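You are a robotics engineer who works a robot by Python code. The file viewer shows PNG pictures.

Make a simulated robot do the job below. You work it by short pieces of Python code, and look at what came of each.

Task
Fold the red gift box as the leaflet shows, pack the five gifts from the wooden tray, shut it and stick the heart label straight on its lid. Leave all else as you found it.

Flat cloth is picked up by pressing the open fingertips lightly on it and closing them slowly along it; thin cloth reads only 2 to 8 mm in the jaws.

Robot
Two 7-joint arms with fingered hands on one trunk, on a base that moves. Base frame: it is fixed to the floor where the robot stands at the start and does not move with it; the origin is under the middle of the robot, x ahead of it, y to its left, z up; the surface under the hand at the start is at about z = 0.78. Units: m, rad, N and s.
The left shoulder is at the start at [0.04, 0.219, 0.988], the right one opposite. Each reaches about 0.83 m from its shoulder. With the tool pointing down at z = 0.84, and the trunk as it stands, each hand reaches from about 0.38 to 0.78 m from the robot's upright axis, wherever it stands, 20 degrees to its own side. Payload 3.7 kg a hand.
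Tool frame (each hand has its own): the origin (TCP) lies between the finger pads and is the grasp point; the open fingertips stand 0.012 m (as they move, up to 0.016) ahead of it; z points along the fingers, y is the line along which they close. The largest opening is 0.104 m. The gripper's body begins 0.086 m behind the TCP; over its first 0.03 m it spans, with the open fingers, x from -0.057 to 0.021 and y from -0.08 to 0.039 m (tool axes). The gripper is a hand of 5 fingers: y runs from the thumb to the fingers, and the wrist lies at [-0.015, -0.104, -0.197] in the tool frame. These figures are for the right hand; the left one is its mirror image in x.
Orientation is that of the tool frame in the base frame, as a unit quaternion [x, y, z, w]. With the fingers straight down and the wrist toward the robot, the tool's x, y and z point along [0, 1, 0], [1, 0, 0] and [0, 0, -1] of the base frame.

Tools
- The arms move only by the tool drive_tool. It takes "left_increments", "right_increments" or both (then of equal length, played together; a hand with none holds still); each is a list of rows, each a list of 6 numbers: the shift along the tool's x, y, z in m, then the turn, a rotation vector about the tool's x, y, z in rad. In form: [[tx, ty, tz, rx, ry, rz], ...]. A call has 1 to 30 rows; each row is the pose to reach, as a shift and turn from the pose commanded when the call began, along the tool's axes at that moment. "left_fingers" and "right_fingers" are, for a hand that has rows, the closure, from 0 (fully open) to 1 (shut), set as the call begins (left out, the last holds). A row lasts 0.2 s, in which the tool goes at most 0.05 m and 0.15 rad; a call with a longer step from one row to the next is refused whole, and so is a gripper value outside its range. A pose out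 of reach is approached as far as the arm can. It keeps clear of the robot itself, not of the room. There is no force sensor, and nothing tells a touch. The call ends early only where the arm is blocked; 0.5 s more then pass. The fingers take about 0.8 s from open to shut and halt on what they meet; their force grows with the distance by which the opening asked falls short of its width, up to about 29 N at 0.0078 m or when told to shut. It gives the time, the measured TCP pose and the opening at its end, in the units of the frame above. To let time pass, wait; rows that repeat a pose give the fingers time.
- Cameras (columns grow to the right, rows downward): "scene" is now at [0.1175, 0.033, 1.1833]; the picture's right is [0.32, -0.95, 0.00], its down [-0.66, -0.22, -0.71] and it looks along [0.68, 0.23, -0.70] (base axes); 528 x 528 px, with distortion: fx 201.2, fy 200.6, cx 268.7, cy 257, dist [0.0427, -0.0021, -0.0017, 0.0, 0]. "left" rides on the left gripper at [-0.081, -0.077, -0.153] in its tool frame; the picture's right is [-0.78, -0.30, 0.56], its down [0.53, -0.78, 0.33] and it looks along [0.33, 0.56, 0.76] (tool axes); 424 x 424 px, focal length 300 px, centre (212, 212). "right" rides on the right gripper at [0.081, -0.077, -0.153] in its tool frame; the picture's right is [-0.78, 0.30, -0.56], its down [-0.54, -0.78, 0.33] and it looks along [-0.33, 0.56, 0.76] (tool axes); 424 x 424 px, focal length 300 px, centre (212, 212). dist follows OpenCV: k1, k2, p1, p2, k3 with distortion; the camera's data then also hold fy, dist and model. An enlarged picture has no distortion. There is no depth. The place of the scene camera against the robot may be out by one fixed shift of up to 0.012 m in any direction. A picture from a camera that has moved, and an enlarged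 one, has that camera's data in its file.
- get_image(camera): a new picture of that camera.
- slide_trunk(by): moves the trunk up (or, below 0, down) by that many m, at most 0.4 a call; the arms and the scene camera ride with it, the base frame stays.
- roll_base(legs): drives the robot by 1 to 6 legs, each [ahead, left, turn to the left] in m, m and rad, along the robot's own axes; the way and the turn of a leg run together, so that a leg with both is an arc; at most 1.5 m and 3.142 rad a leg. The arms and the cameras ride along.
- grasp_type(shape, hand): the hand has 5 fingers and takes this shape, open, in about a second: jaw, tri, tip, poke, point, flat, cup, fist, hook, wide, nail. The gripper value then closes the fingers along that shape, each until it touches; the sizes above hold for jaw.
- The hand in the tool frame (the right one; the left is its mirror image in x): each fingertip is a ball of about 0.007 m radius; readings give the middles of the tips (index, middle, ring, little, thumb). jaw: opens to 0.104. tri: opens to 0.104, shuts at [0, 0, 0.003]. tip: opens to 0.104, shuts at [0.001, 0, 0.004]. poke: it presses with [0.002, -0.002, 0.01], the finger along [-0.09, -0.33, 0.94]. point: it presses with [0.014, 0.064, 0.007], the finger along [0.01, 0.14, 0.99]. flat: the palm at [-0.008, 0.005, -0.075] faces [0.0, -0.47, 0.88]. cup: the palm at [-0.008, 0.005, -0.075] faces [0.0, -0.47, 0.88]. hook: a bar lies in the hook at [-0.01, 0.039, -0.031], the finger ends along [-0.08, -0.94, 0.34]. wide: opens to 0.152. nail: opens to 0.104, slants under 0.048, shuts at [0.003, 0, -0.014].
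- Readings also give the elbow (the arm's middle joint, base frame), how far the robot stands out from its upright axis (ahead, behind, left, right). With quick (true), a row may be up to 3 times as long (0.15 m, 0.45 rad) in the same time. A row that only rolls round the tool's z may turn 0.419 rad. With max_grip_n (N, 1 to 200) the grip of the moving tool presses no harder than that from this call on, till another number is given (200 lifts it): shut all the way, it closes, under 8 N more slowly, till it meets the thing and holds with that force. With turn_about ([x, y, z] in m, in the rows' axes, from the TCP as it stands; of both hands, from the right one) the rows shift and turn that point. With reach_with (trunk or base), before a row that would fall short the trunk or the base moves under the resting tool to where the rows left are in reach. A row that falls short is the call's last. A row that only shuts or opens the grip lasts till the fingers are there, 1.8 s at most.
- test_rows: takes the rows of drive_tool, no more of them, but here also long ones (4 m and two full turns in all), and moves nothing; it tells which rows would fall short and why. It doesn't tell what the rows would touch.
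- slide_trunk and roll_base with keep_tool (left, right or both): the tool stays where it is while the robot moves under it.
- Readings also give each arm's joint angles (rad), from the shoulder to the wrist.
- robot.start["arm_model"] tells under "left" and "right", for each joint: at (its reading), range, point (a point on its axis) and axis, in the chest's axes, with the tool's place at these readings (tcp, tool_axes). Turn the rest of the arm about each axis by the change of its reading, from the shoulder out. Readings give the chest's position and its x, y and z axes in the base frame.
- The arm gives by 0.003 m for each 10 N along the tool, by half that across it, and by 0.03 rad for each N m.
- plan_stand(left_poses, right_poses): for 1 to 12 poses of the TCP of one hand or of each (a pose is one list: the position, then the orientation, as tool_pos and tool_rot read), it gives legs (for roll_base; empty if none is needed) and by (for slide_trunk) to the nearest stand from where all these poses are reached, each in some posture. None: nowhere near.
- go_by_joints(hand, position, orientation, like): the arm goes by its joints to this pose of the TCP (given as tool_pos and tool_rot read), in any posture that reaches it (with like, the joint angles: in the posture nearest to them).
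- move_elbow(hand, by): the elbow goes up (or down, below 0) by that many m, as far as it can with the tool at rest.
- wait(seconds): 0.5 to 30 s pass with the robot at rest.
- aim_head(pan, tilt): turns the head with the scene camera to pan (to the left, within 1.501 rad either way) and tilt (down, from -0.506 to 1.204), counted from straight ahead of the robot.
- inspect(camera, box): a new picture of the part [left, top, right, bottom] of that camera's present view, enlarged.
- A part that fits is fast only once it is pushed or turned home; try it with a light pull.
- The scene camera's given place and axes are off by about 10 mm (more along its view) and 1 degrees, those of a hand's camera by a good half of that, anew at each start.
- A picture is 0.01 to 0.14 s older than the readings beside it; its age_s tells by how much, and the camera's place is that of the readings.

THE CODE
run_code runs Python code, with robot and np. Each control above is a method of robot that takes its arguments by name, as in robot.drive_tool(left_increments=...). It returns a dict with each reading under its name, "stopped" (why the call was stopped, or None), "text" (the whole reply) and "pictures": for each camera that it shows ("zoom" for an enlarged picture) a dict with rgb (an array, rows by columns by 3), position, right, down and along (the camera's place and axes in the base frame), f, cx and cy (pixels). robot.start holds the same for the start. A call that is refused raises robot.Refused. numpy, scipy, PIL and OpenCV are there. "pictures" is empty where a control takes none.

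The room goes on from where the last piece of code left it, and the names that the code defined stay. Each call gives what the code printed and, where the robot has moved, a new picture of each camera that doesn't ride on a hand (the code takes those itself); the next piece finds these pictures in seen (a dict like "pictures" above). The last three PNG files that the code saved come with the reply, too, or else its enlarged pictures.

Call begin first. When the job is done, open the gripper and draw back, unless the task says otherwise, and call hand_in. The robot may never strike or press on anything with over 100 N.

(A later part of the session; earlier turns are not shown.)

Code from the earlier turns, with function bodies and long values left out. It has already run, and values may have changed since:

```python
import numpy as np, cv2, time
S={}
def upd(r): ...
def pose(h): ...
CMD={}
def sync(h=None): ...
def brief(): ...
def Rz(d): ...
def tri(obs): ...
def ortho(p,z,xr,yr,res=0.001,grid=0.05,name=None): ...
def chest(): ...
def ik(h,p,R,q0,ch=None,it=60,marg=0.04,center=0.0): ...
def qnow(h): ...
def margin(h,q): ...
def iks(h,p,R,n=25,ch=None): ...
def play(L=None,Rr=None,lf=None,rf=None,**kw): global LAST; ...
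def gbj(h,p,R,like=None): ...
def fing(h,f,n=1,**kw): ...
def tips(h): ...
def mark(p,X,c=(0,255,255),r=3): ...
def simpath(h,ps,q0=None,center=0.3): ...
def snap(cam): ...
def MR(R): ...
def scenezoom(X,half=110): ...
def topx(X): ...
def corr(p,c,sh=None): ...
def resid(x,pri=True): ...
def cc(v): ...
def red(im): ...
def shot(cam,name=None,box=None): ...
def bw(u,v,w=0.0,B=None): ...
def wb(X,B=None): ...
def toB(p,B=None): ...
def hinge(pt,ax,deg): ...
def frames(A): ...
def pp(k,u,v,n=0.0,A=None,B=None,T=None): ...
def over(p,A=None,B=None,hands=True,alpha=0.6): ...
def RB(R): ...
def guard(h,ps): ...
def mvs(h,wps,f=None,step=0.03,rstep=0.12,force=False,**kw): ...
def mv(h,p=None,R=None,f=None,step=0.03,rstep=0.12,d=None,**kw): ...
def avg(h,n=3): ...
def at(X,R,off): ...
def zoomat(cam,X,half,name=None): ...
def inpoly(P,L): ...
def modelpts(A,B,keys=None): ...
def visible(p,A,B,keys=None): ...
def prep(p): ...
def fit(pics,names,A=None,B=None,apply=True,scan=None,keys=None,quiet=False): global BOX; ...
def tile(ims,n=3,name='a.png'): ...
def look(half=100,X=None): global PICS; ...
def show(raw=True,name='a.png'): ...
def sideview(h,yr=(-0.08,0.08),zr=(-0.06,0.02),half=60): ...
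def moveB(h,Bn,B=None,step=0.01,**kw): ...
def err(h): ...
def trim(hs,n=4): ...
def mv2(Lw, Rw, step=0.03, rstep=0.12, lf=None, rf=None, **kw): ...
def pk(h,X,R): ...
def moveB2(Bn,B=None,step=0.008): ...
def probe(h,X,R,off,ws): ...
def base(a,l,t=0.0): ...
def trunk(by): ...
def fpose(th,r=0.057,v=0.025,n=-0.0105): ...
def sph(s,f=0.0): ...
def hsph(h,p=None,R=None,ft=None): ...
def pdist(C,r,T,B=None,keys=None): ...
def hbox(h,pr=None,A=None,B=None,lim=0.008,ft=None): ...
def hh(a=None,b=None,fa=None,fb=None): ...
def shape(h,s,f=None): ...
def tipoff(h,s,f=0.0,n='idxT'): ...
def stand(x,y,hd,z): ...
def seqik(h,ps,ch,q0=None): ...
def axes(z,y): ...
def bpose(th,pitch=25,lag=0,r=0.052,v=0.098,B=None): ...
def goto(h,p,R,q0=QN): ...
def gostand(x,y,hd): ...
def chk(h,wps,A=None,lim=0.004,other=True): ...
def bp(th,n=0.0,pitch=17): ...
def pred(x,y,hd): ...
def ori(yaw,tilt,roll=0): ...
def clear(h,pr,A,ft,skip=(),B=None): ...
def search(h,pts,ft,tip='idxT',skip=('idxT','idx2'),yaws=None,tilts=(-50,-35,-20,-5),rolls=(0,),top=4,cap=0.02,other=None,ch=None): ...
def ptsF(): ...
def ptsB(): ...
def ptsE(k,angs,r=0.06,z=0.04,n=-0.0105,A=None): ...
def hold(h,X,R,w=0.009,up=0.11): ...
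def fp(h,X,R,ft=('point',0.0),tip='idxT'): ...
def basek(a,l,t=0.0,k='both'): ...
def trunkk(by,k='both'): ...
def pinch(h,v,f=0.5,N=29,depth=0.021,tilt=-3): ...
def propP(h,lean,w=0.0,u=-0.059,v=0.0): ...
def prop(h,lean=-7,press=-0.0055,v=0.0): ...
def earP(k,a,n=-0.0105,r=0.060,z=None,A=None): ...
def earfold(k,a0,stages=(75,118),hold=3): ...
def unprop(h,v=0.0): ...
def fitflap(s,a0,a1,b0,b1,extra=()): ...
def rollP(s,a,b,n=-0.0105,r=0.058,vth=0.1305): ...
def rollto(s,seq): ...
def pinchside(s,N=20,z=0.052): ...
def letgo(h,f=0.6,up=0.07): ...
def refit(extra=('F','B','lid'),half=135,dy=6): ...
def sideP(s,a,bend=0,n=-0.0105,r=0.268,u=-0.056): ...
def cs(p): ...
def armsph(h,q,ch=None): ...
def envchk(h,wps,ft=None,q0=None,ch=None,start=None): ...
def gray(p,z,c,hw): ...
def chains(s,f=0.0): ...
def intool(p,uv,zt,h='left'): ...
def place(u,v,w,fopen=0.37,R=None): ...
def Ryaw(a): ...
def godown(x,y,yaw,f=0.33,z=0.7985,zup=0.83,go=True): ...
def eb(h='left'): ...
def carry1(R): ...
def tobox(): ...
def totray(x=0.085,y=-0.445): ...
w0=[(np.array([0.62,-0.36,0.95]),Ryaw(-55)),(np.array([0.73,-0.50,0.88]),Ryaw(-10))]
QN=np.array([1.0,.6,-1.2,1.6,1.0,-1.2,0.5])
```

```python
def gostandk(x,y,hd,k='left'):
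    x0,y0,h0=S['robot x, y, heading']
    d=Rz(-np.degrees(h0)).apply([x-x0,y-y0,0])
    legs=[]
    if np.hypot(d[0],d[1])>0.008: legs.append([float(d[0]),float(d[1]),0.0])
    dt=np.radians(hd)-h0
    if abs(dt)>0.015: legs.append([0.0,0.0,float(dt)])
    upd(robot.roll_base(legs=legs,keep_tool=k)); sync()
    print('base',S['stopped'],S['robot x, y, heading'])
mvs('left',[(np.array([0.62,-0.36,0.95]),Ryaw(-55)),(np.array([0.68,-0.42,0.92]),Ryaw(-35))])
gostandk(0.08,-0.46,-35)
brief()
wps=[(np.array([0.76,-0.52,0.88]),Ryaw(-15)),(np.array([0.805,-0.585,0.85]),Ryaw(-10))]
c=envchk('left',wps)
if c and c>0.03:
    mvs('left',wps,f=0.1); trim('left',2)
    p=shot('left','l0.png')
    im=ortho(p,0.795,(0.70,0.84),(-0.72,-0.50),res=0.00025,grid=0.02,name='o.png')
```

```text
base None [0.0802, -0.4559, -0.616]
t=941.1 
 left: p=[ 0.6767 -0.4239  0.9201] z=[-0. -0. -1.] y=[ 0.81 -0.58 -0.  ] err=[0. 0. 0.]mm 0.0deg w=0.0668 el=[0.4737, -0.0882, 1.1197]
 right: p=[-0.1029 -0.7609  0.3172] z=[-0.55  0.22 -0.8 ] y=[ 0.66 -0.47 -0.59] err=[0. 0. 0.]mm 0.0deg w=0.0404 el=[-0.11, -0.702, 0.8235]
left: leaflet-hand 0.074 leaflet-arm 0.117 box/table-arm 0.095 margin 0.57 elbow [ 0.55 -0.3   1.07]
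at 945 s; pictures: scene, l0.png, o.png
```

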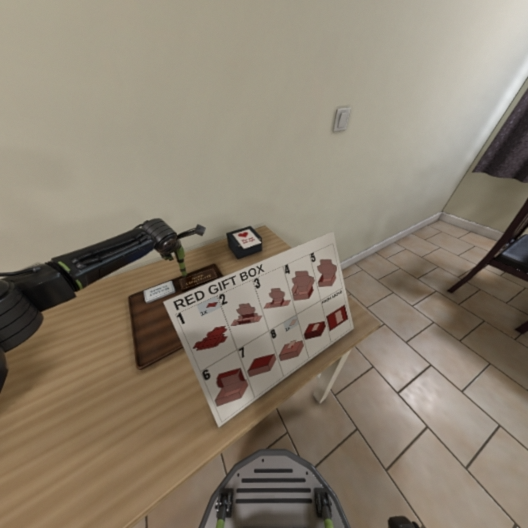

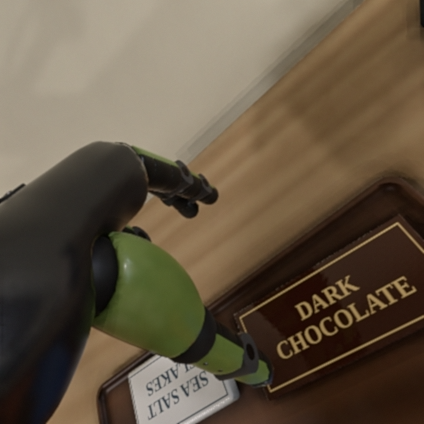

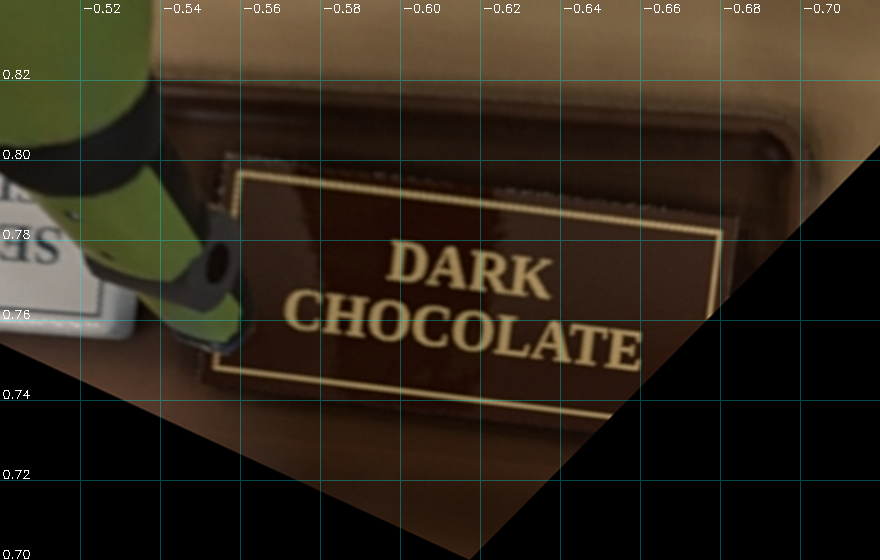

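```python
a=-6.8; R=Ryaw(a); yd=R.apply([0,1,0]); xd=R.apply([1,0,0])
c=np.array([0.765,-0.617,0]); T=c-0.0055*yd-0.010*xd
R=godown(T[0],T[1],a,f=0.31,z=0.7985)
print(np.array(S['left_fingertips']).round(4))
p=shot('left','l0.png')
mv('left',np.array([T[0],T[1],0.800]),R,step=0.004); brief()
p=shot('left','l1.png')
```

```text
left: leaflet-hand 0.126 leaflet-arm 0.078 box/table-arm 0.183 margin 0.78 elbow [ 0.55 -0.33  1.05]
t=948.1 
 left: p=[ 0.7587 -0.6277  0.8138] z=[ 0.  0. -1.] y=[ 0.99 -0.12  0.  ] err=[-0.3 -0.9  0.3]mm 0.0deg w=0.0738 el=[0.5528, -0.3296, 1.0616]
 right: p=[-0.1027 -0.7614  0.3169] z=[-0.55  0.22 -0.8 ] y=[ 0.66 -0.47 -0.59] err=[ 0.2 -0.5 -0.3]mm 0.1deg w=0.0404 el=[-0.11, -0.702, 0.8235]
[[-0.0092  0.0436  0.0042]
 [ 0.0089  0.0428  0.0043]
 [ 0.025  -0.0075 -0.0551]
 [ 0.0357 -0.0083 -0.0606]
 [-0.0005 -0.0427  0.0037]]
t=949.4 
 left: p=[ 0.7579 -0.6259  0.7992] z=[ 0.  0. -1.] y=[ 0.99 -0.12  0.  ] err=[-0.5  0.4 -0.8]mm 0.1deg w=0.0738 el=[0.5474, -0.3307, 1.0588]
 right: p=[-0.1027 -0.7614  0.3168] z=[-0.55  0.22 -0.8 ] y=[ 0.66 -0.47 -0.59] err=[ 0.2 -0.5 -0.4]mm 0.1deg w=0.0404 el=[-0.11, -0.702, 0.8235]
at 949 s; pictures: scene, l0.png, l1.png
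```

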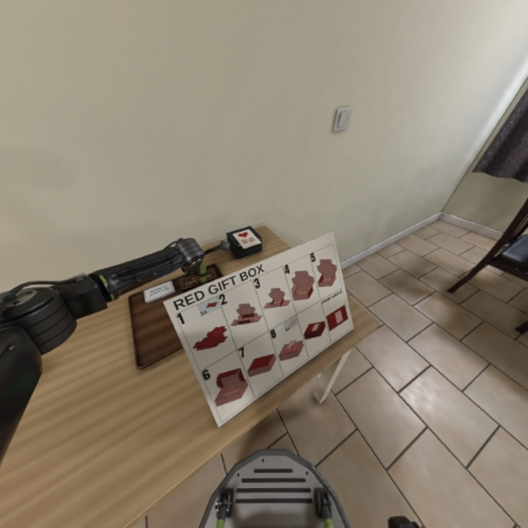

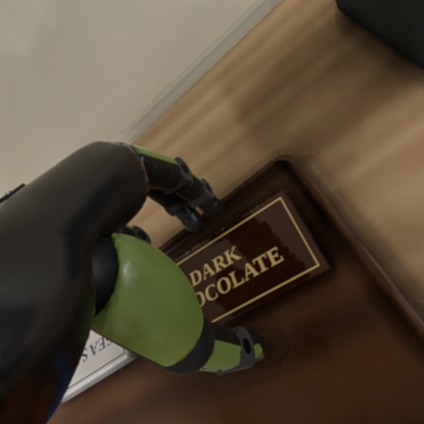

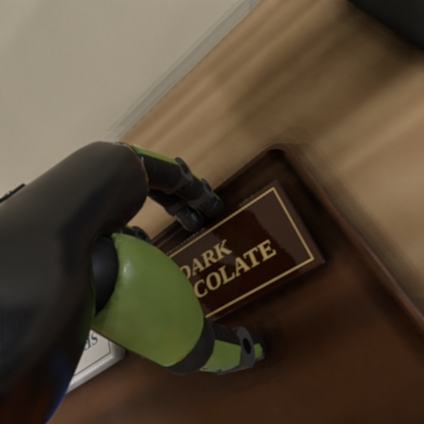

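```python
mv('left',np.array([T[0],T[1],0.7955]),R,step=0.004); brief()
fing('left',0.62,n=3,max_grip_n=8); brief()
mv('left',np.array([T[0],T[1],0.812]),R,step=0.005); brief()
p=shot('left','l0.png')
```

```text
t=950.0 
 left: p=[ 0.7575 -0.628   0.7955] z=[ 0. -0. -1.] y=[ 0.99 -0.12  0.  ] err=[-0.9 -1.7  0. ]mm 0.2deg w=0.074 el=[0.5488, -0.3326, 1.0557]
 right: p=[-0.1028 -0.7613  0.3169] z=[-0.55  0.22 -0.8 ] y=[ 0.66 -0.47 -0.59] err=[ 0.1 -0.4 -0.3]mm 0.1deg w=0.0404 el=[-0.11, -0.702, 0.8235]
t=951.1 
 left: p=[ 0.7572 -0.6281  0.7953] z=[ 0. -0. -1.] y=[ 0.99 -0.12  0.  ] err=[-1.2 -1.8 -0.2]mm 0.1deg w=0.0534 el=[0.5488, -0.3326, 1.0557]
 right: p=[-0.1028 -0.7613  0.3168] z=[-0.55  0.22 -0.8 ] y=[ 0.66 -0.47 -0.59] err=[ 0.1 -0.4 -0.4]mm 0.1deg w=0.0404 el=[-0.11, -0.702, 0.8235]
t=952.3 
 left: p=[ 0.7573 -0.6256  0.8117] z=[ 0.  0. -1.] y=[ 0.99 -0.12  0.  ] err=[-1.1  0.7 -0.3]mm 0.0deg w=0.0521 el=[0.5539, -0.3299, 1.0648]
 right: p=[-0.1027 -0.7612  0.3169] z=[-0.55  0.22 -0.8 ] y=[ 0.66 -0.47 -0.59] err=[ 0.2 -0.3 -0.3]mm 0.1deg w=0.0404 el=[-0.1108, -0.7044, 0.8213]
at 952 s; pictures: scene, l0.png
```

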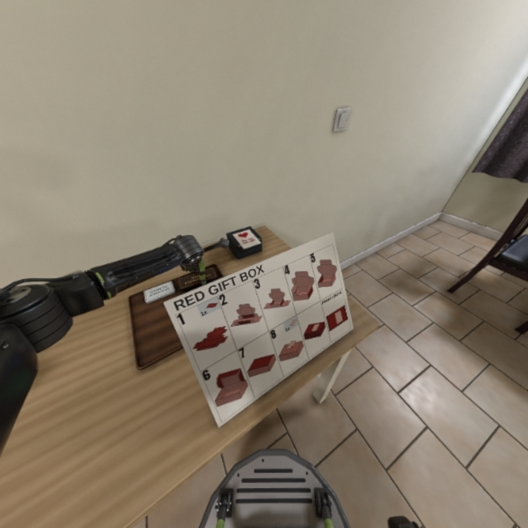

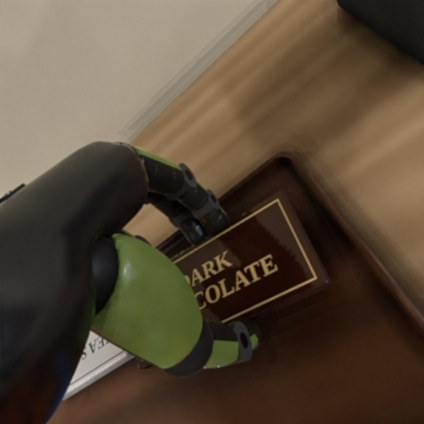

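```python
print(intool(p,[(283,190),(331,283),(137,368)],0.0008).round(4))
z1=zoomat('scene',np.array([0.757,-0.62,0.80]),30,'z.png')
z2=shot('left','l1.png',box=[100,140,360,400])
```

```text
[[-0.0547  0.0217  0.0008]
 [-0.052  -0.0357  0.0008]
 [ 0.0765 -0.0285  0.0008]]
at 952 s; pictures: z.png, l1.png
```

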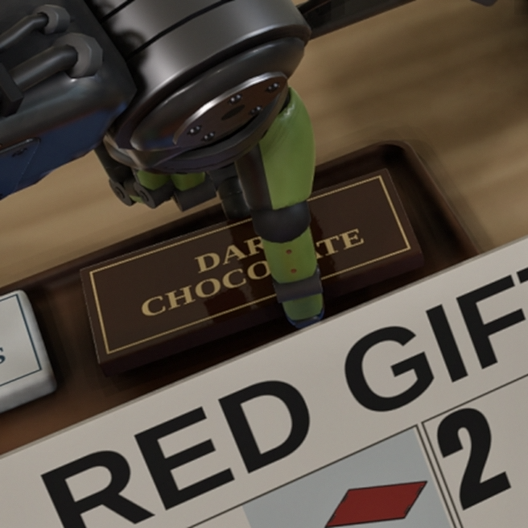

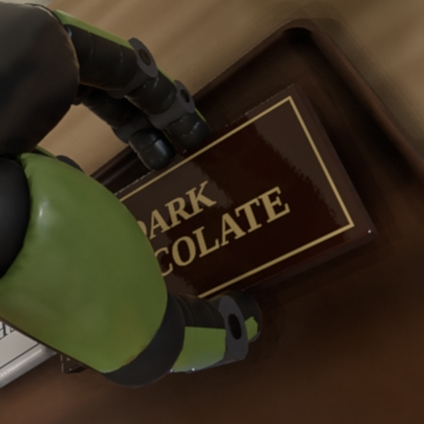

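```python
P,Rr=pose('left')
def k2(u,v): return (100+u*260/424,140+v*260/424)
for a_,b_ in [((389,169),k2(298,85)),((424,254),k2(371,233)),((104,364),k2(62,366))]:
    X=tri([(z1,*a_),(p,*b_)])
    print(X, )
    X=X[0] if isinstance(X,tuple) else X
    print(Rr.inv().apply(X-P).round(4))
```

```text
(array([ 0.7702, -0.6822,  0.8118]), [0.7, 0.7])
[-0.0547  0.0195 -0.0001]
(array([ 0.7164, -0.6727,  0.8094]), [1.2, 1.2])
[-0.0516 -0.035   0.0023]
(array([ 0.7393, -0.5464,  0.8078]), [1.7, 1.7])
[ 0.0765 -0.0272  0.0039]
at 952 s; pictures: none, as the robot has not moved
```

```python
def carry2(R):
    P=CMD['left'][0]
    wps=[(np.array([P[0]-0.003,P[1]+0.003,0.828]),R),(np.array([0.72,-0.48,0.832]),Ryaw(-25)),(np.array([0.64,-0.34,0.84]),Ryaw(-70))]
    c=envchk('left',wps)
    if c is None or c<0.015: raise Exception('clearance')
    mvs('left',wps,step=0.02,rstep=0.1)
    gostandk(0.075,-0.45,-4)
    wps=[(np.array([0.53,-0.28,0.915]),Ryaw(-92))]
    c=envchk('left',wps)
    if c is None or c<0.015: raise Exception('clearance')
    mvs('left',wps,step=0.02,rstep=0.1)
    brief()
carry2(R)
p=shot('left','l0.png')
```

```text
left: leaflet-hand 0.087 leaflet-arm 0.079 box/table-arm 0.076 margin 0.62 elbow [ 0.42 -0.04  1.13]
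base None [0.0836, -0.4604, -0.076]
left: leaflet-hand 0.184 leaflet-arm 0.257 box/table-arm 0.081 margin 0.74 elbow [0.32 0.01 1.08]
t=964.0 
 left: p=[ 0.5287 -0.2809  0.9157] z=[ 0.01 -0.   -1.  ] y=[-0.04 -1.    0.  ] err=[-1.3 -0.9  0.7]mm 0.4deg w=0.0521 el=[0.3232, 0.0161, 1.1104]
 right: p=[ 0.0785 -0.8127  0.3179] z=[-0.59 -0.09 -0.8 ] y=[ 0.81 -0.07 -0.59] err=[-0.5  0.   0.2]mm 0.2deg w=0.0404 el=[0.041, -0.7682, 0.8209]
at 964 s; pictures: scene, l0.png
```

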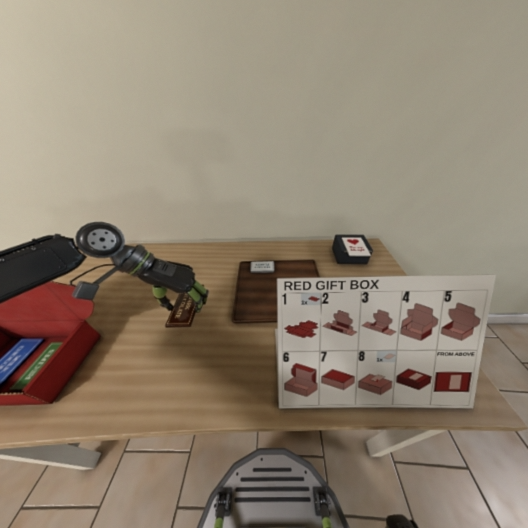

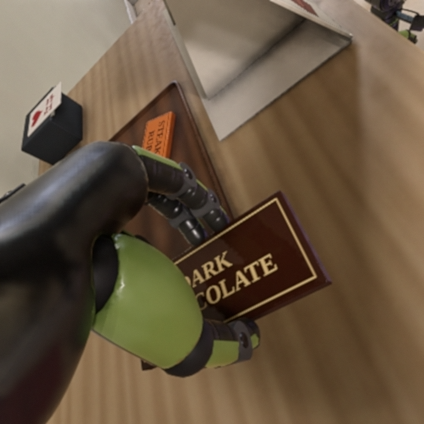

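```python
tobox()
Rq=ori(-86.6,0)
u,v=-0.008,0.047
wps=[(bw(u-0.01,v,0.12),Rq),(bw(u,v,0.10),Rq)]
print(chk('left',wps))
mvs('left',wps,step=0.02); trim('left',2)
look(100); show(raw=False)
```

```text
base None [-0.0214, -0.4159, -0.082]
base None [-0.022, -0.085, -0.085]
t=968.4 
 left: p=[0.4275 0.0946 0.9155] z=[ 0. -0. -1.] y=[-0.04 -1.   -0.  ] err=[0. 0. 0.]mm 0.0deg w=0.0521 el=[0.2235, 0.3894, 1.1089]
 right: p=[-0.0242 -0.4345  0.3182] z=[-0.59 -0.09 -0.8 ] y=[ 0.81 -0.07 -0.58] err=[0. 0. 0.]mm 0.0deg w=0.0404 el=[-0.0612, -0.3867, 0.8214]
left near {} hh 0.679 ik (True, 0.63)
{}
at 973 s; pictures: scene, a.png
```

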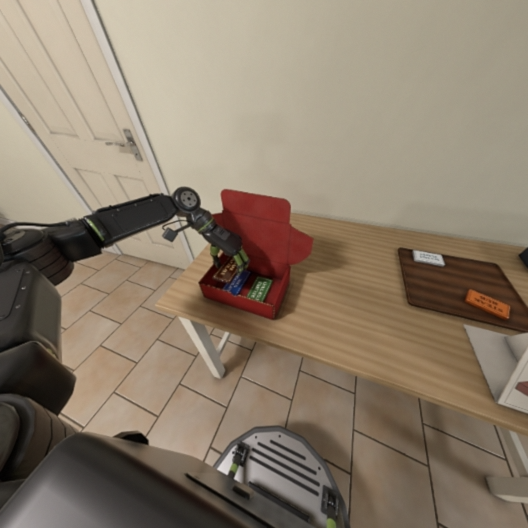

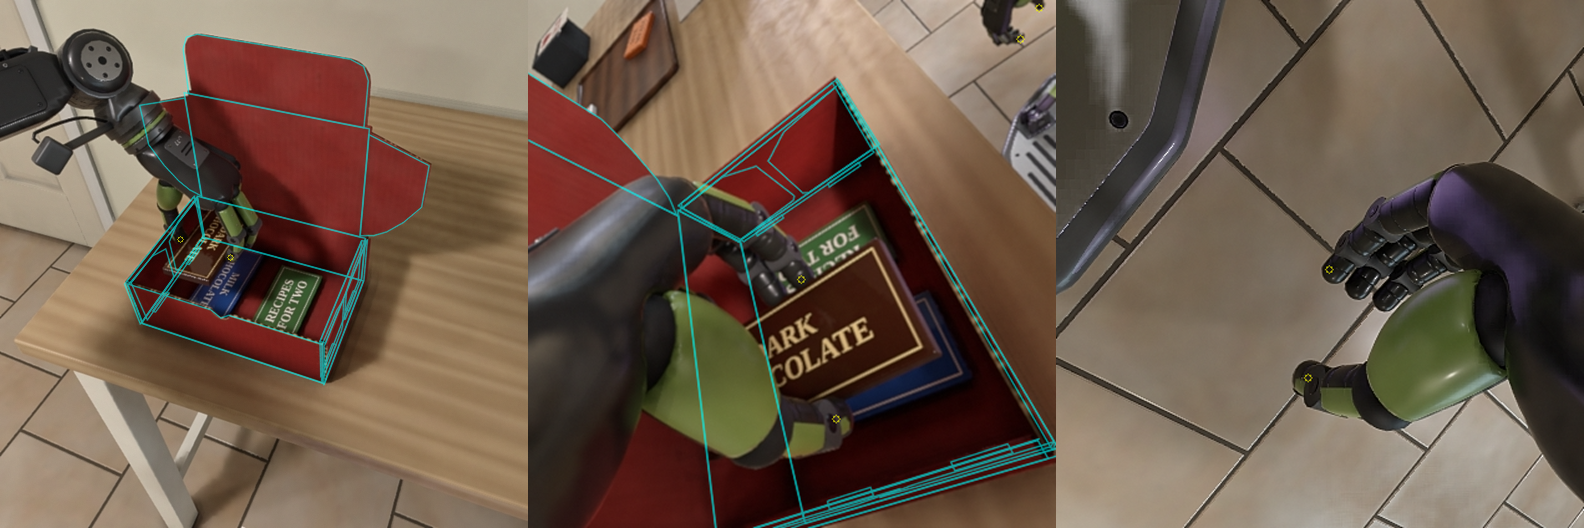

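```python
mvs('left',[(bw(u,v,0.04),Rq)],step=0.012); trim('left',2)
place(u,v,0.0235,R=Rq)
look(100); show(raw=True)
```

```text
t=976.9 
 left: p=[0.4775 0.1716 0.8038] z=[-0.   -0.01 -1.  ] y=[-0.03 -1.    0.01] err=[-1.  -0.7  0.6]mm 0.4deg w=0.0523 el=[0.23, 0.3787, 1.0633]
 right: p=[-0.0243 -0.4345  0.318 ] z=[-0.59 -0.09 -0.8 ] y=[ 0.81 -0.07 -0.59] err=[-0.1  0.  -0.2]mm 0.2deg w=0.0404 el=[-0.0654, -0.3897, 0.8233]
t=978.4 
 left: p=[0.4773 0.1718 0.8036] z=[-0.   -0.01 -1.  ] y=[-0.03 -1.    0.01] err=[-1.2 -0.5  0.4]mm 0.4deg w=0.0663 el=[0.23, 0.3787, 1.0633]
 right: p=[-0.0243 -0.4345  0.318 ] z=[-0.59 -0.09 -0.8 ] y=[ 0.81 -0.07 -0.59] err=[-0.1  0.  -0.2]mm 0.2deg w=0.0404 el=[-0.0654, -0.3897, 0.8233]
left near {} hh 0.682 ik (True, 0.59)
{}
at 982 s; pictures: scene, a.png
```

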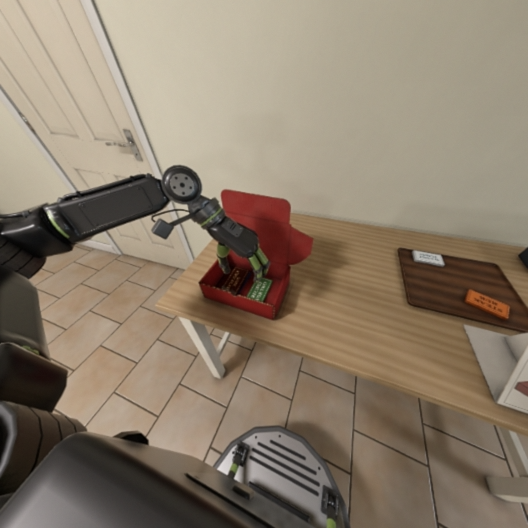

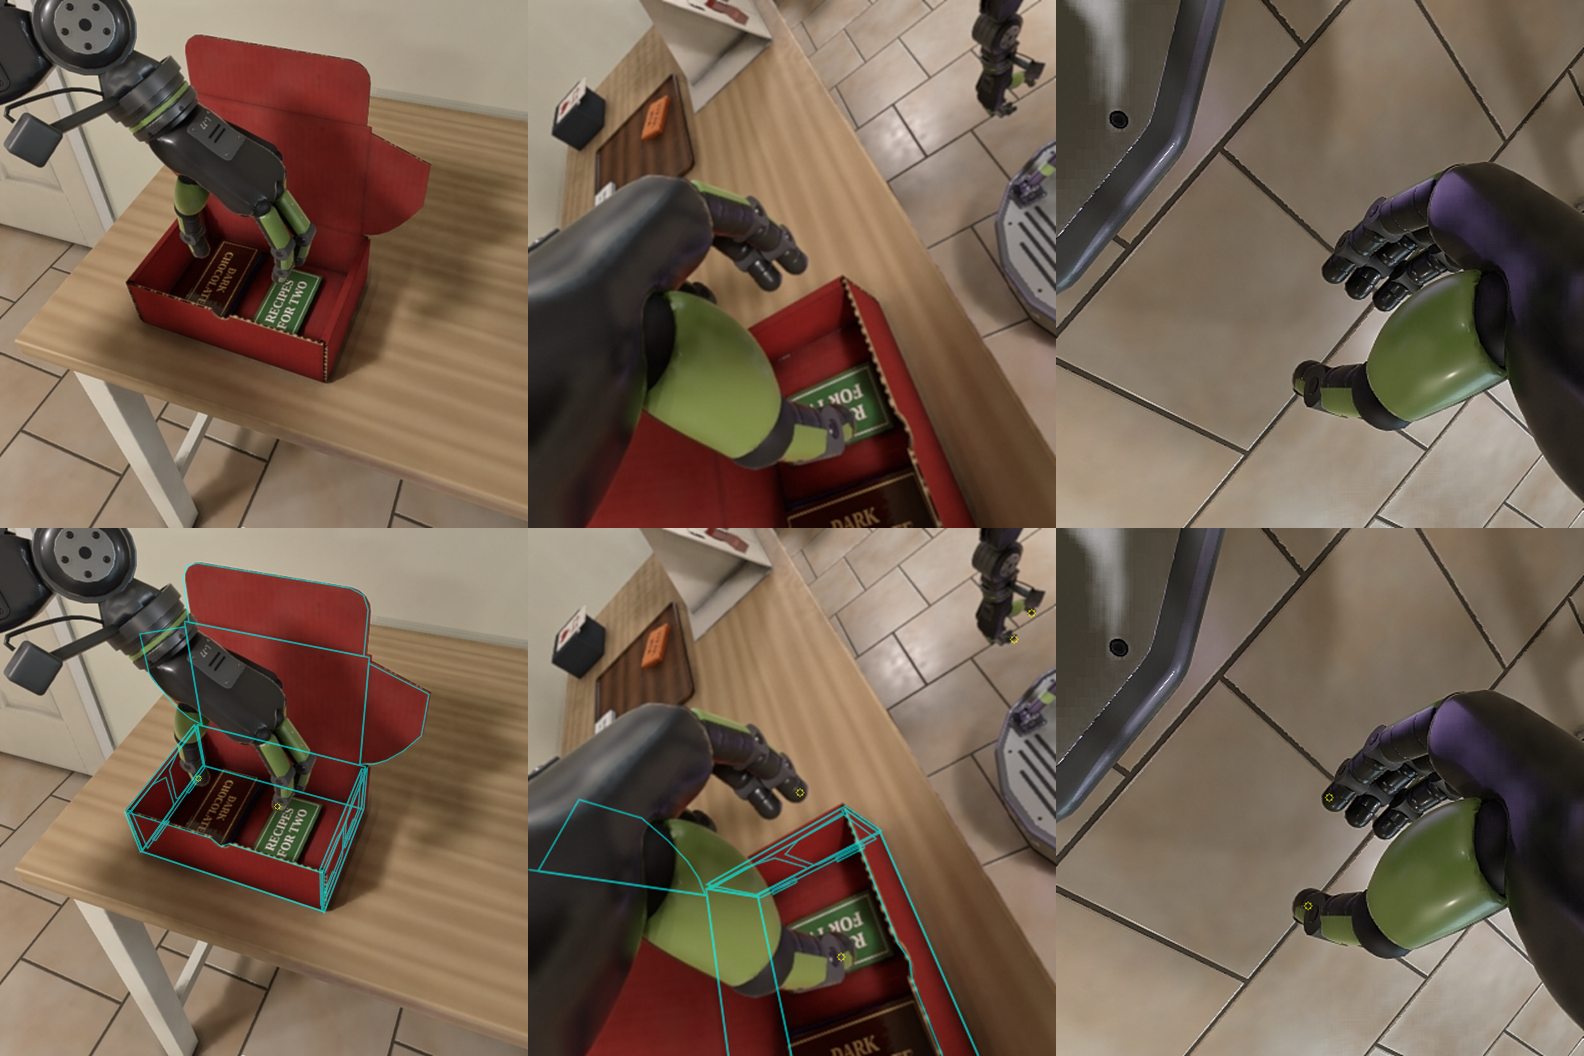

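```python
totray(0.08,-0.46)
mvs('left',[(np.array([0.60,-0.33,0.95]),Ryaw(-75)),(np.array([0.68,-0.38,0.92]),Ryaw(-50))])
gostandk(0.08,-0.46,-30)
brief()
print('salt'); envchk('left',[(np.array([0.786,-0.487,0.85]),Ryaw(-94)),(np.array([0.786,-0.487,0.797]),Ryaw(-94))],ft=('tri',0.0))
print('rub'); envchk('left',[(np.array([0.66,-0.50,0.87]),Ryaw(-110)),(np.array([0.608,-0.59,0.83]),Ryaw(-120)),(np.array([0.608,-0.59,0.797]),Ryaw(-120))],ft=('tri',0.0))
```

```text
base None [-0.0191, -0.4553, -0.069]
base None [0.0801, -0.4643, -0.069]
t=986.3 
 left: p=[ 0.4928 -0.2789  0.969 ] z=[-0.  0. -1.] y=[-0.02 -1.   -0.  ] err=[0. 0. 0.]mm 0.0deg w=0.0663 el=[0.3015, 0.0253, 1.1217]
 right: p=[ 0.0835 -0.8138  0.3177] z=[-0.59 -0.1  -0.8 ] y=[ 0.81 -0.06 -0.59] err=[0. 0. 0.]mm 0.0deg w=0.0404 el=[0.0425, -0.7684, 0.8222]
base None [0.0791, -0.4605, -0.512]
t=994.7 
 left: p=[ 0.6794 -0.3735  0.9218] z=[ 0.   -0.01 -1.  ] y=[ 0.65 -0.76  0.01] err=[0. 0. 0.]mm 0.0deg w=0.0663 el=[0.4392, -0.0565, 1.125]
 right: p=[-0.0711 -0.7809  0.3188] z=[-0.57  0.16 -0.8 ] y=[ 0.7  -0.4  -0.59] err=[0. 0. 0.]mm 0.0deg w=0.0404 el=[-0.0842, -0.7243, 0.8228]
salt
left: leaflet-hand 0.141 leaflet-arm 0.134 box/table-arm 0.087 margin 0.21 elbow [ 0.53 -0.32  1.05]
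rub
left: leaflet-hand 0.078 leaflet-arm 0.115 box/table-arm 0.080 margin 0.72 elbow [ 0.51 -0.26  1.01]
at 995 s; pictures: scene
```

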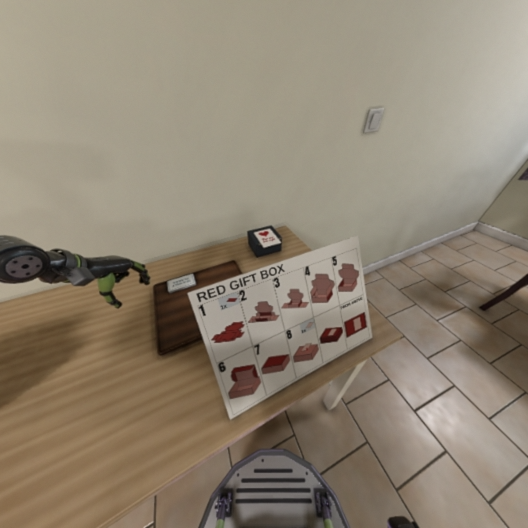

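```python
R=godown(0.786,-0.487,-94,f=0.0,z=0.808,zup=0.85)
p=shot('left','l0.png')
im=ortho(p,0.798,(0.68,0.86),(-0.60,-0.38),res=0.0003,grid=0.02,name='o.png')
print(np.array(S['left_fingertips']).round(4))
```

```text
left: leaflet-hand 0.141 leaflet-arm 0.154 box/table-arm 0.087 margin 0.36 elbow [ 0.53 -0.3   1.05]
t=998.7 
 left: p=[ 0.7852 -0.4857  0.8205] z=[-0.  0. -1.] y=[-0.07 -1.   -0.  ] err=[-0.5  1.1 -0.7]mm 0.0deg w=0.0956 el=[0.5356, -0.29, 1.0634]
 right: p=[-0.0708 -0.7813  0.3186] z=[-0.58  0.17 -0.8 ] y=[ 0.7  -0.4  -0.59] err=[ 0.3 -0.4 -0.2]mm 0.1deg w=0.0404 el=[-0.0842, -0.7243, 0.8228]
[[-0.0088  0.0579  0.0033]
 [ 0.0087  0.0591  0.0042]
 [ 0.0256 -0.0071 -0.0551]
 [ 0.0376 -0.0092 -0.0611]
 [-0.0008 -0.0603  0.0012]]
at 999 s; pictures: scene, l0.png, o.png
```

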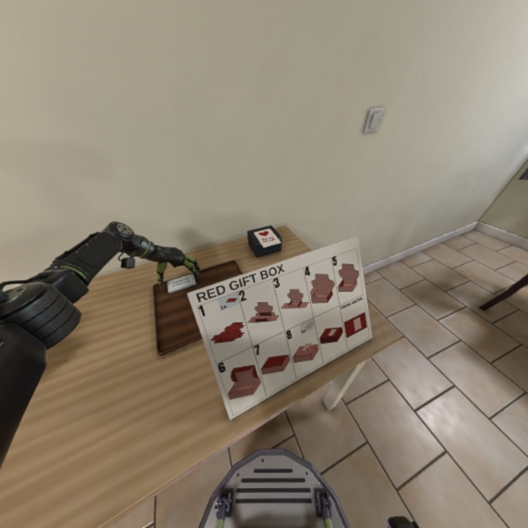

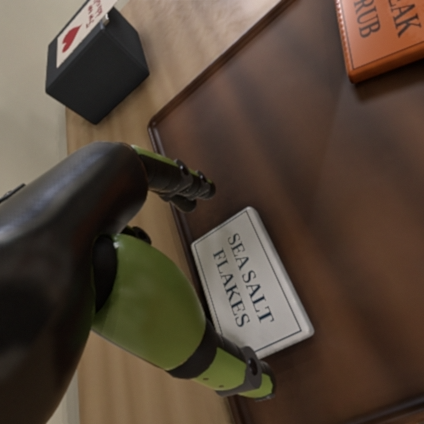

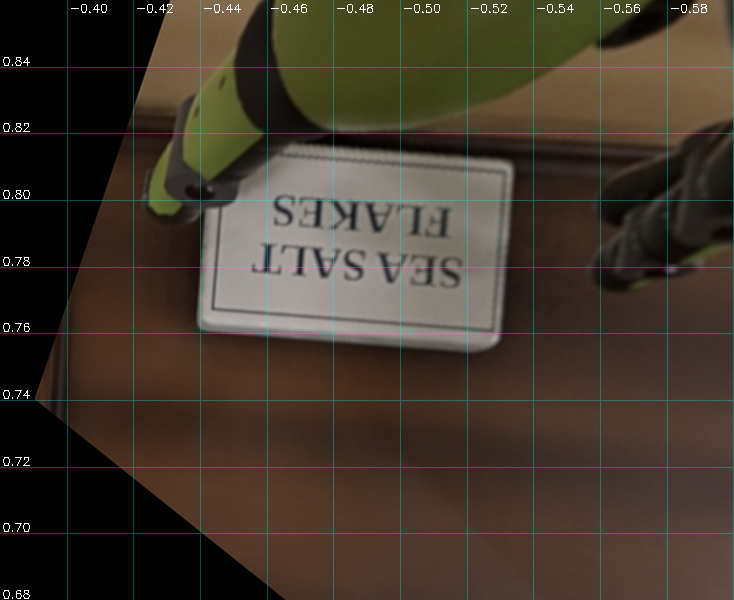

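```python
mv('left',np.array([0.787,-0.4868,0.806]),R,step=0.004); trim('left',2); brief()
mv('left',np.array([0.787,-0.4868,0.7965]),R,step=0.004); brief()
fing('left',0.35,n=3,max_grip_n=8); brief()
mv('left',np.array([0.785,-0.4868,0.803]),R,step=0.004); brief()
p=shot('left','l0.png')
```

```text
t=1003.0 
 left: p=[ 0.7878 -0.4882  0.8073] z=[-0.  0. -1.] y=[-0.07 -1.   -0.  ] err=[-0.2 -0.9  0.1]mm 0.0deg w=0.0956 el=[0.5313, -0.3094, 1.0588]
 right: p=[-0.0708 -0.7813  0.3185] z=[-0.58  0.17 -0.8 ] y=[ 0.7  -0.4  -0.59] err=[ 0.3 -0.4 -0.3]mm 0.1deg w=0.0404 el=[-0.0842, -0.7243, 0.8228]
t=1004.1 
 left: p=[ 0.7862 -0.4878  0.7959] z=[ 0.01 -0.   -1.  ] y=[-0.06 -1.    0.  ] err=[-0.8 -1.  -0.6]mm 0.6deg w=0.0956 el=[0.5287, -0.3009, 1.0489]
 right: p=[-0.0708 -0.7812  0.3186] z=[-0.58  0.17 -0.8 ] y=[ 0.7  -0.4  -0.59] err=[ 0.3 -0.3 -0.2]mm 0.1deg w=0.0404 el=[-0.0842, -0.7243, 0.8228]
t=1005.5 
 left: p=[ 0.7861 -0.4875  0.7962] z=[ 0.01 -0.01 -1.  ] y=[-0.06 -1.    0.01] err=[-0.9 -0.7 -0.3]mm 0.7deg w=0.0839 el=[0.5287, -0.3009, 1.0489]
 right: p=[-0.0708 -0.7812  0.3186] z=[-0.58  0.17 -0.8 ] y=[ 0.7  -0.4  -0.59] err=[ 0.3 -0.3 -0.2]mm 0.1deg w=0.0404 el=[-0.0842, -0.7243, 0.8228]
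t=1006.4 
 left: p=[ 0.7837 -0.4869  0.8024] z=[ 0.01 -0.   -1.  ] y=[-0.06 -1.    0.  ] err=[-1.3 -0.1 -0.6]mm 0.6deg w=0.084 el=[0.5308, -0.2869, 1.051]
 right: p=[-0.0708 -0.7812  0.3186] z=[-0.58  0.17 -0.8 ] y=[ 0.7  -0.4  -0.59] err=[ 0.3 -0.3 -0.2]mm 0.1deg w=0.0404 el=[-0.0842, -0.7243, 0.8228]
at 1006 s; pictures: scene, l0.png
```

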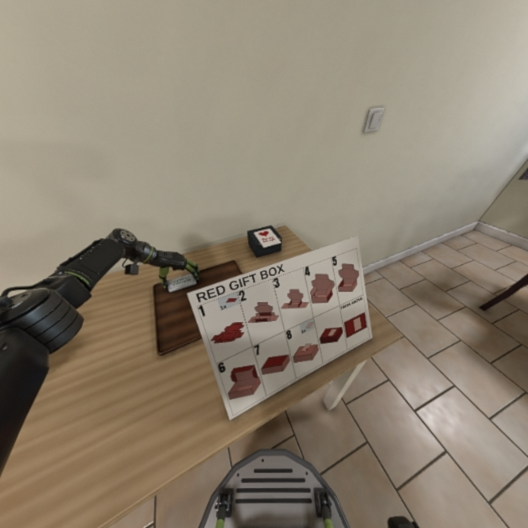

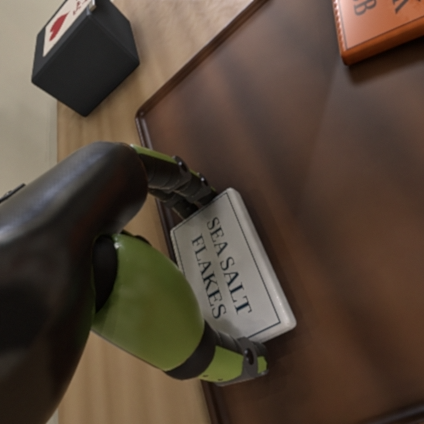

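```python
mv('left',np.array([0.732,-0.472,0.803]),R,step=0.012)
mv('left',np.array([0.732,-0.472,0.7968]),R,step=0.004); brief()
fing('left',0.0,n=2)
mv('left',np.array([0.732,-0.472,0.835]),R,step=0.012)
mvs('left',[(np.array([0.66,-0.53,0.84]),Ryaw(-110))])
R=godown(0.608,-0.59,-120,f=0.0,z=0.808,zup=0.835)
p=shot('left','l0.png')
im=ortho(p,0.797,(0.52,0.70),(-0.70,-0.48),res=0.0003,grid=0.02,name='o.png')
```

```text
t=1009.9 
 left: p=[ 0.7314 -0.4746  0.796 ] z=[ 0.01 -0.01 -1.  ] y=[-0.06 -1.    0.01] err=[-0.6 -2.6 -0.8]mm 0.8deg w=0.0868 el=[0.5167, -0.2007, 1.0534]
 right: p=[-0.0709 -0.7811  0.3187] z=[-0.58  0.16 -0.8 ] y=[ 0.7  -0.4  -0.59] err=[ 0.2 -0.2 -0.1]mm 0.1deg w=0.0404 el=[-0.0842, -0.7243, 0.8228]
left: leaflet-hand 0.076 leaflet-arm 0.116 box/table-arm 0.126 margin 0.77 elbow [ 0.52 -0.26  1.03]
t=1017.1 
 left: p=[ 0.6086 -0.5913  0.8209] z=[ 0.01 -0.   -1.  ] y=[-0.5  -0.87 -0.  ] err=[-0.1  0.3 -0.7]mm 0.1deg w=0.1035 el=[0.5294, -0.2552, 1.0598]
 right: p=[-0.0709 -0.7813  0.3185] z=[-0.57  0.16 -0.8 ] y=[ 0.7  -0.4  -0.59] err=[ 0.2 -0.4 -0.3]mm 0.0deg w=0.0404 el=[-0.0811, -0.7248, 0.8238]
at 1017 s; pictures: scene, l0.png, o.png
```

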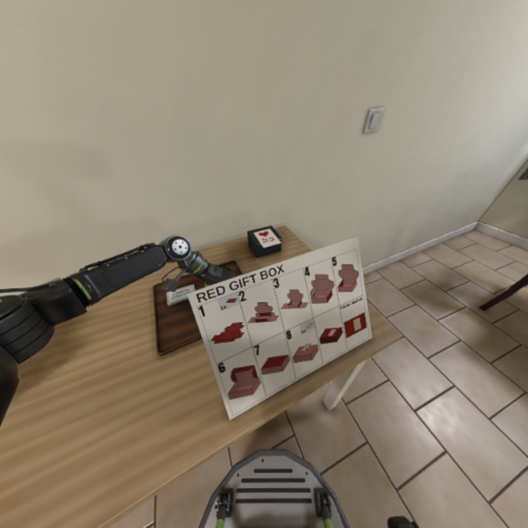

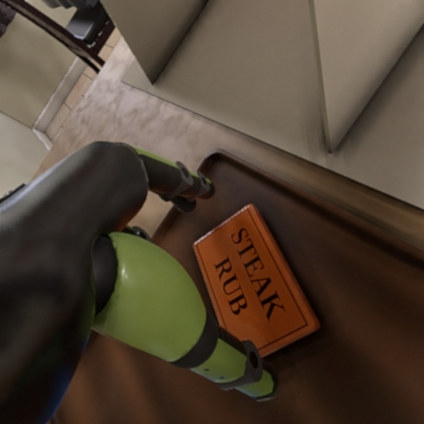

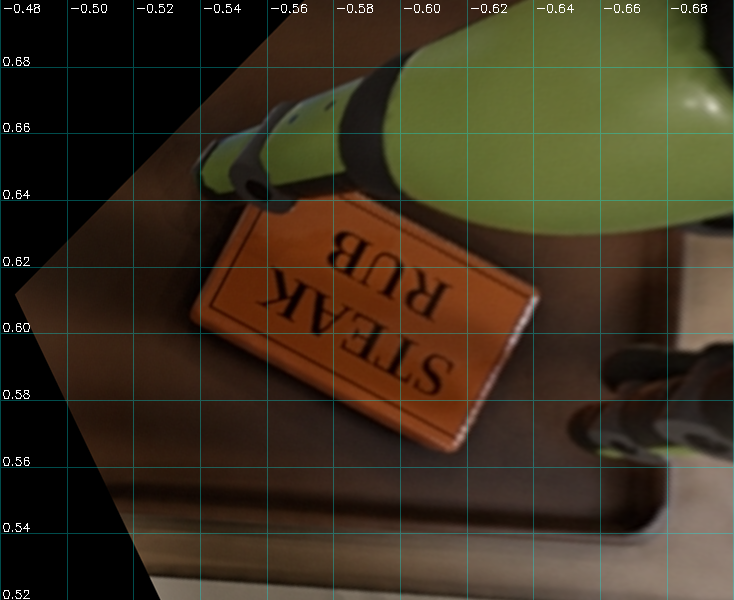

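```python
R=Ryaw(-119)
mv('left',np.array([0.6093,-0.5897,0.806]),R,step=0.004); trim('left',2)
mv('left',np.array([0.6093,-0.5897,0.7965]),R,step=0.004); brief()
fing('left',0.35,n=3,max_grip_n=8); brief()
mv('left',np.array([0.611,-0.588,0.804]),R,step=0.004); brief()
p=shot('left','l0.png')
w=S['left_grip_width']
if 0.08<w<0.092:
    R=Ryaw(-99)
    wps=[(np.array([0.637,-0.468,0.804]),R)]
    envchk('left',wps)
    mvs('left',wps,step=0.012,rstep=0.06)
    mv('left',np.array([0.637,-0.468,0.7968]),R,step=0.004); brief()
    fing('left',0.0,n=2)
    mv('left',np.array([0.637,-0.468,0.84]),R,step=0.012)
    p=shot('left','l1.png')
```

```text
t=1020.5 
 left: p=[ 0.6084 -0.5888  0.7962] z=[-0.01  0.   -1.  ] y=[-0.49 -0.87  0.  ] err=[-0.9  0.9 -0.3]mm 0.6deg w=0.1035 el=[0.5258, -0.2536, 1.0444]
 right: p=[-0.0709 -0.7813  0.3184] z=[-0.57  0.16 -0.8 ] y=[ 0.7  -0.4  -0.59] err=[ 0.2 -0.4 -0.4]mm 0.0deg w=0.0404 el=[-0.0811, -0.7248, 0.8238]
t=1022.0 
 left: p=[ 0.6088 -0.5873  0.7976] z=[-0.01 -0.   -1.  ] y=[-0.49 -0.87  0.  ] err=[-0.5  2.4  1.1]mm 0.4deg w=0.0919 el=[0.5258, -0.2536, 1.0444]
 right: p=[-0.0709 -0.7813  0.3185] z=[-0.57  0.16 -0.8 ] y=[ 0.7  -0.4  -0.59] err=[ 0.2 -0.4 -0.3]mm 0.0deg w=0.0404 el=[-0.0811, -0.7248, 0.8238]
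t=1022.8 
 left: p=[ 0.6114 -0.5872  0.8036] z=[-0.01 -0.   -1.  ] y=[-0.49 -0.87  0.01] err=[ 0.4  0.8 -0.4]mm 0.5deg w=0.0919 el=[0.5259, -0.2556, 1.0556]
 right: p=[-0.071  -0.7813  0.3185] z=[-0.57  0.16 -0.8 ] y=[ 0.7  -0.4  -0.59] err=[ 0.1 -0.4 -0.3]mm 0.0deg w=0.0404 el=[-0.0829, -0.7228, 0.823]
left: leaflet-hand 0.098 leaflet-arm 0.133 box/table-arm 0.062 margin 0.93 elbow [ 0.49 -0.14  1.04]
t=1026.4 
 left: p=[ 0.6381 -0.4676  0.7965] z=[-0.01 -0.01 -1.  ] y=[-0.16 -0.99  0.01] err=[ 1.1  0.4 -0.3]mm 0.7deg w=0.0883 el=[0.4944, -0.1379, 1.065]
 right: p=[-0.0709 -0.7811  0.3187] z=[-0.58  0.16 -0.8 ] y=[ 0.7  -0.4  -0.59] err=[ 0.2 -0.2 -0.1]mm 0.1deg w=0.0404 el=[-0.0829, -0.7228, 0.823]
at 1030 s; pictures: scene, l0.png, l1.png
```

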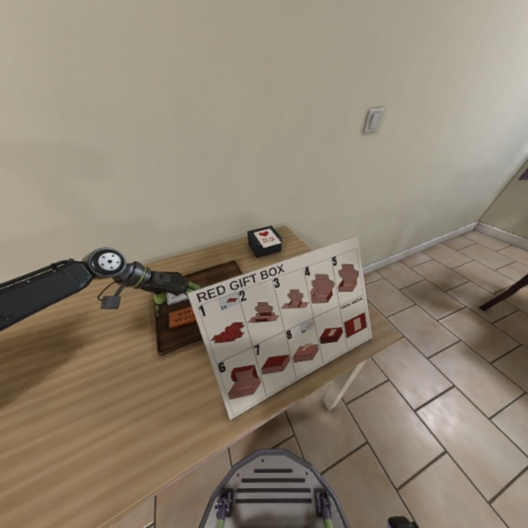

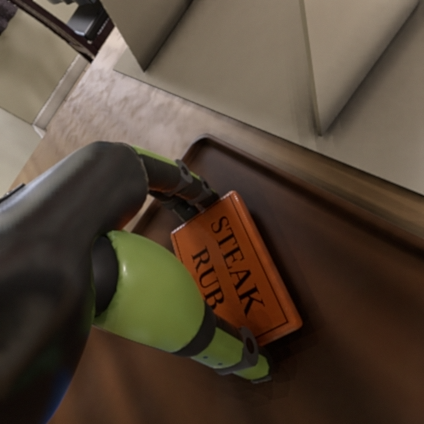

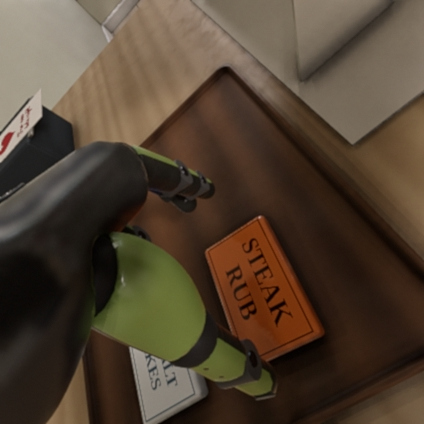

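```python
mvs('left',[(np.array([0.64,-0.43,0.88]),Ryaw(-60))])
gostandk(0.08,-0.44,-4)
mvs('left',[(np.array([0.64,-0.45,0.86]),Ryaw(-20))])
R=godown(0.637,-0.468,-9,f=0.28,z=0.808,zup=0.84)
p=shot('left','l0.png')
im=ortho(p,0.797,(0.56,0.80),(-0.58,-0.38),res=0.0003,grid=0.02,name='o.png')
```

```text
base None [0.079, -0.4398, -0.078]
left: leaflet-hand 0.031 leaflet-arm 0.040 box/table-arm 0.113 margin 0.74 elbow [ 0.44 -0.16  1.05]
t=1041.8 
 left: p=[ 0.6359 -0.4659  0.8225] z=[ 0. -0. -1.] y=[ 0.99 -0.16  0.  ] err=[-0.   0.2 -0.2]mm 0.1deg w=0.0763 el=[0.4415, -0.1585, 1.0653]
 right: p=[ 0.0798 -0.7934  0.3178] z=[-0.59 -0.09 -0.8 ] y=[ 0.81 -0.06 -0.59] err=[-0.1 -0.1 -0.1]mm 0.0deg w=0.0404 el=[0.0439, -0.7502, 0.8237]
at 1042 s; pictures: scene, l0.png, o.png
```

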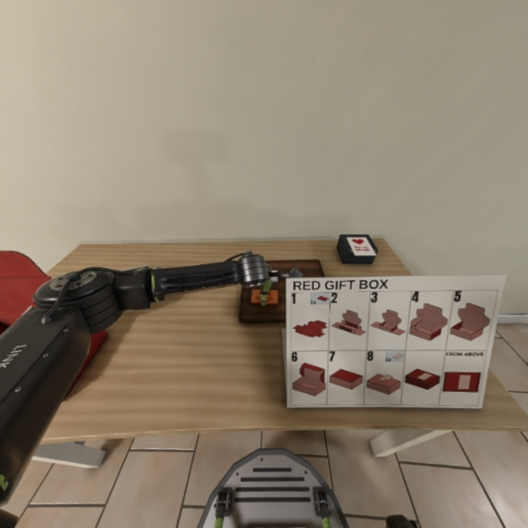

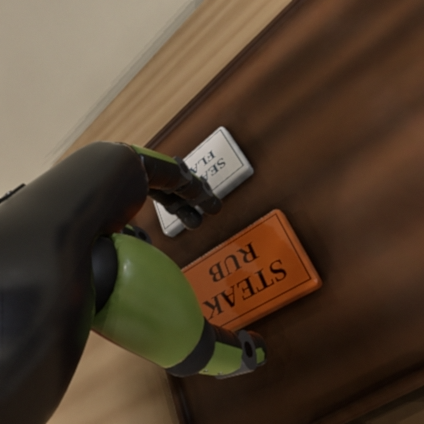

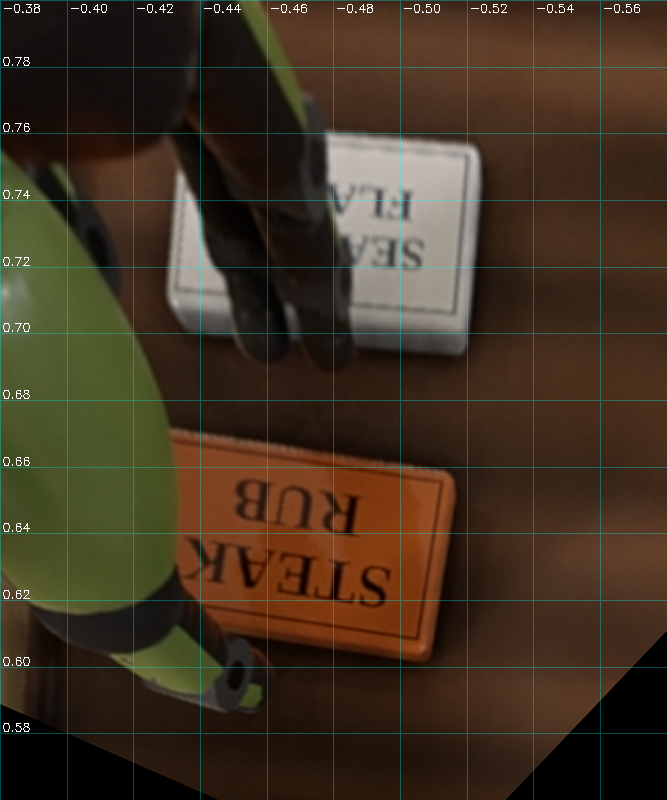

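```python
def grab(x,y,a,z=0.7965,N=9):
    R=Ryaw(a)
    mv('left',np.array([x,y,0.810]),R,step=0.006); trim('left',3)
    mv('left',np.array([x,y,z]),R,step=0.005); brief()
    fing('left',0.64,n=3,max_grip_n=N); brief()
    mv('left',np.array([x+0.002,y,0.812]),R,step=0.005); brief()
    return R
R=grab(0.638,-0.468,-8.5)
p=shot('left','l0.png')
if 0.048<S['left_grip_width']<0.058:
    carry1(R)
    p=shot('left','l1.png')
```

```text
t=1045.7 
 left: p=[ 0.6389 -0.4664  0.7964] z=[ 0.01  0.   -1.  ] y=[ 0.99 -0.15  0.01] err=[ 0.9  1.6 -0.1]mm 0.4deg w=0.0759 el=[0.4404, -0.1646, 1.0515]
 right: p=[ 0.0799 -0.7932  0.3177] z=[-0.59 -0.09 -0.8 ] y=[ 0.81 -0.06 -0.59] err=[ 0.   0.1 -0.2]mm 0.0deg w=0.0404 el=[0.0438, -0.7483, 0.8221]
t=1047.0 
 left: p=[ 0.6386 -0.4661  0.7964] z=[ 0.  0. -1.] y=[ 0.99 -0.15  0.  ] err=[ 0.6  1.9 -0.1]mm 0.1deg w=0.0507 el=[0.4404, -0.1646, 1.0515]
 right: p=[ 0.0797 -0.7934  0.3178] z=[-0.59 -0.09 -0.8 ] y=[ 0.81 -0.06 -0.59] err=[-0.2 -0.1 -0.1]mm 0.2deg w=0.0404 el=[0.0438, -0.7483, 0.8221]
t=1048.3 
 left: p=[ 0.6401 -0.4669  0.8103] z=[ 0.  0. -1.] y=[ 0.99 -0.15  0.  ] err=[ 0.1  1.1 -1.7]mm 0.1deg w=0.05 el=[0.4405, -0.161, 1.0586]
 right: p=[ 0.0798 -0.7934  0.3178] z=[-0.59 -0.09 -0.8 ] y=[ 0.81 -0.06 -0.59] err=[-0.1 -0.1 -0.1]mm 0.2deg w=0.0404 el=[0.0438, -0.7483, 0.8221]
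left: leaflet-hand 0.041 leaflet-arm 0.047 box/table-arm 0.073 margin 0.73 elbow [0.33 0.02 1.07]
t=1053.5 
 left: p=[ 0.5289 -0.2776  0.9041] z=[-0.   -0.01 -1.  ] y=[-0.07 -1.    0.01] err=[-1.1  2.4 -0.9]mm 0.3deg w=0.0502 el=[0.3332, 0.0223, 1.108]
 right: p=[ 0.0797 -0.793   0.3182] z=[-0.59 -0.09 -0.8 ] y=[ 0.81 -0.06 -0.59] err=[-0.2  0.3  0.3]mm 0.3deg w=0.0404 el=[0.0432, -0.7486, 0.8232]
at 1054 s; pictures: scene, l0.png, l1.png
```

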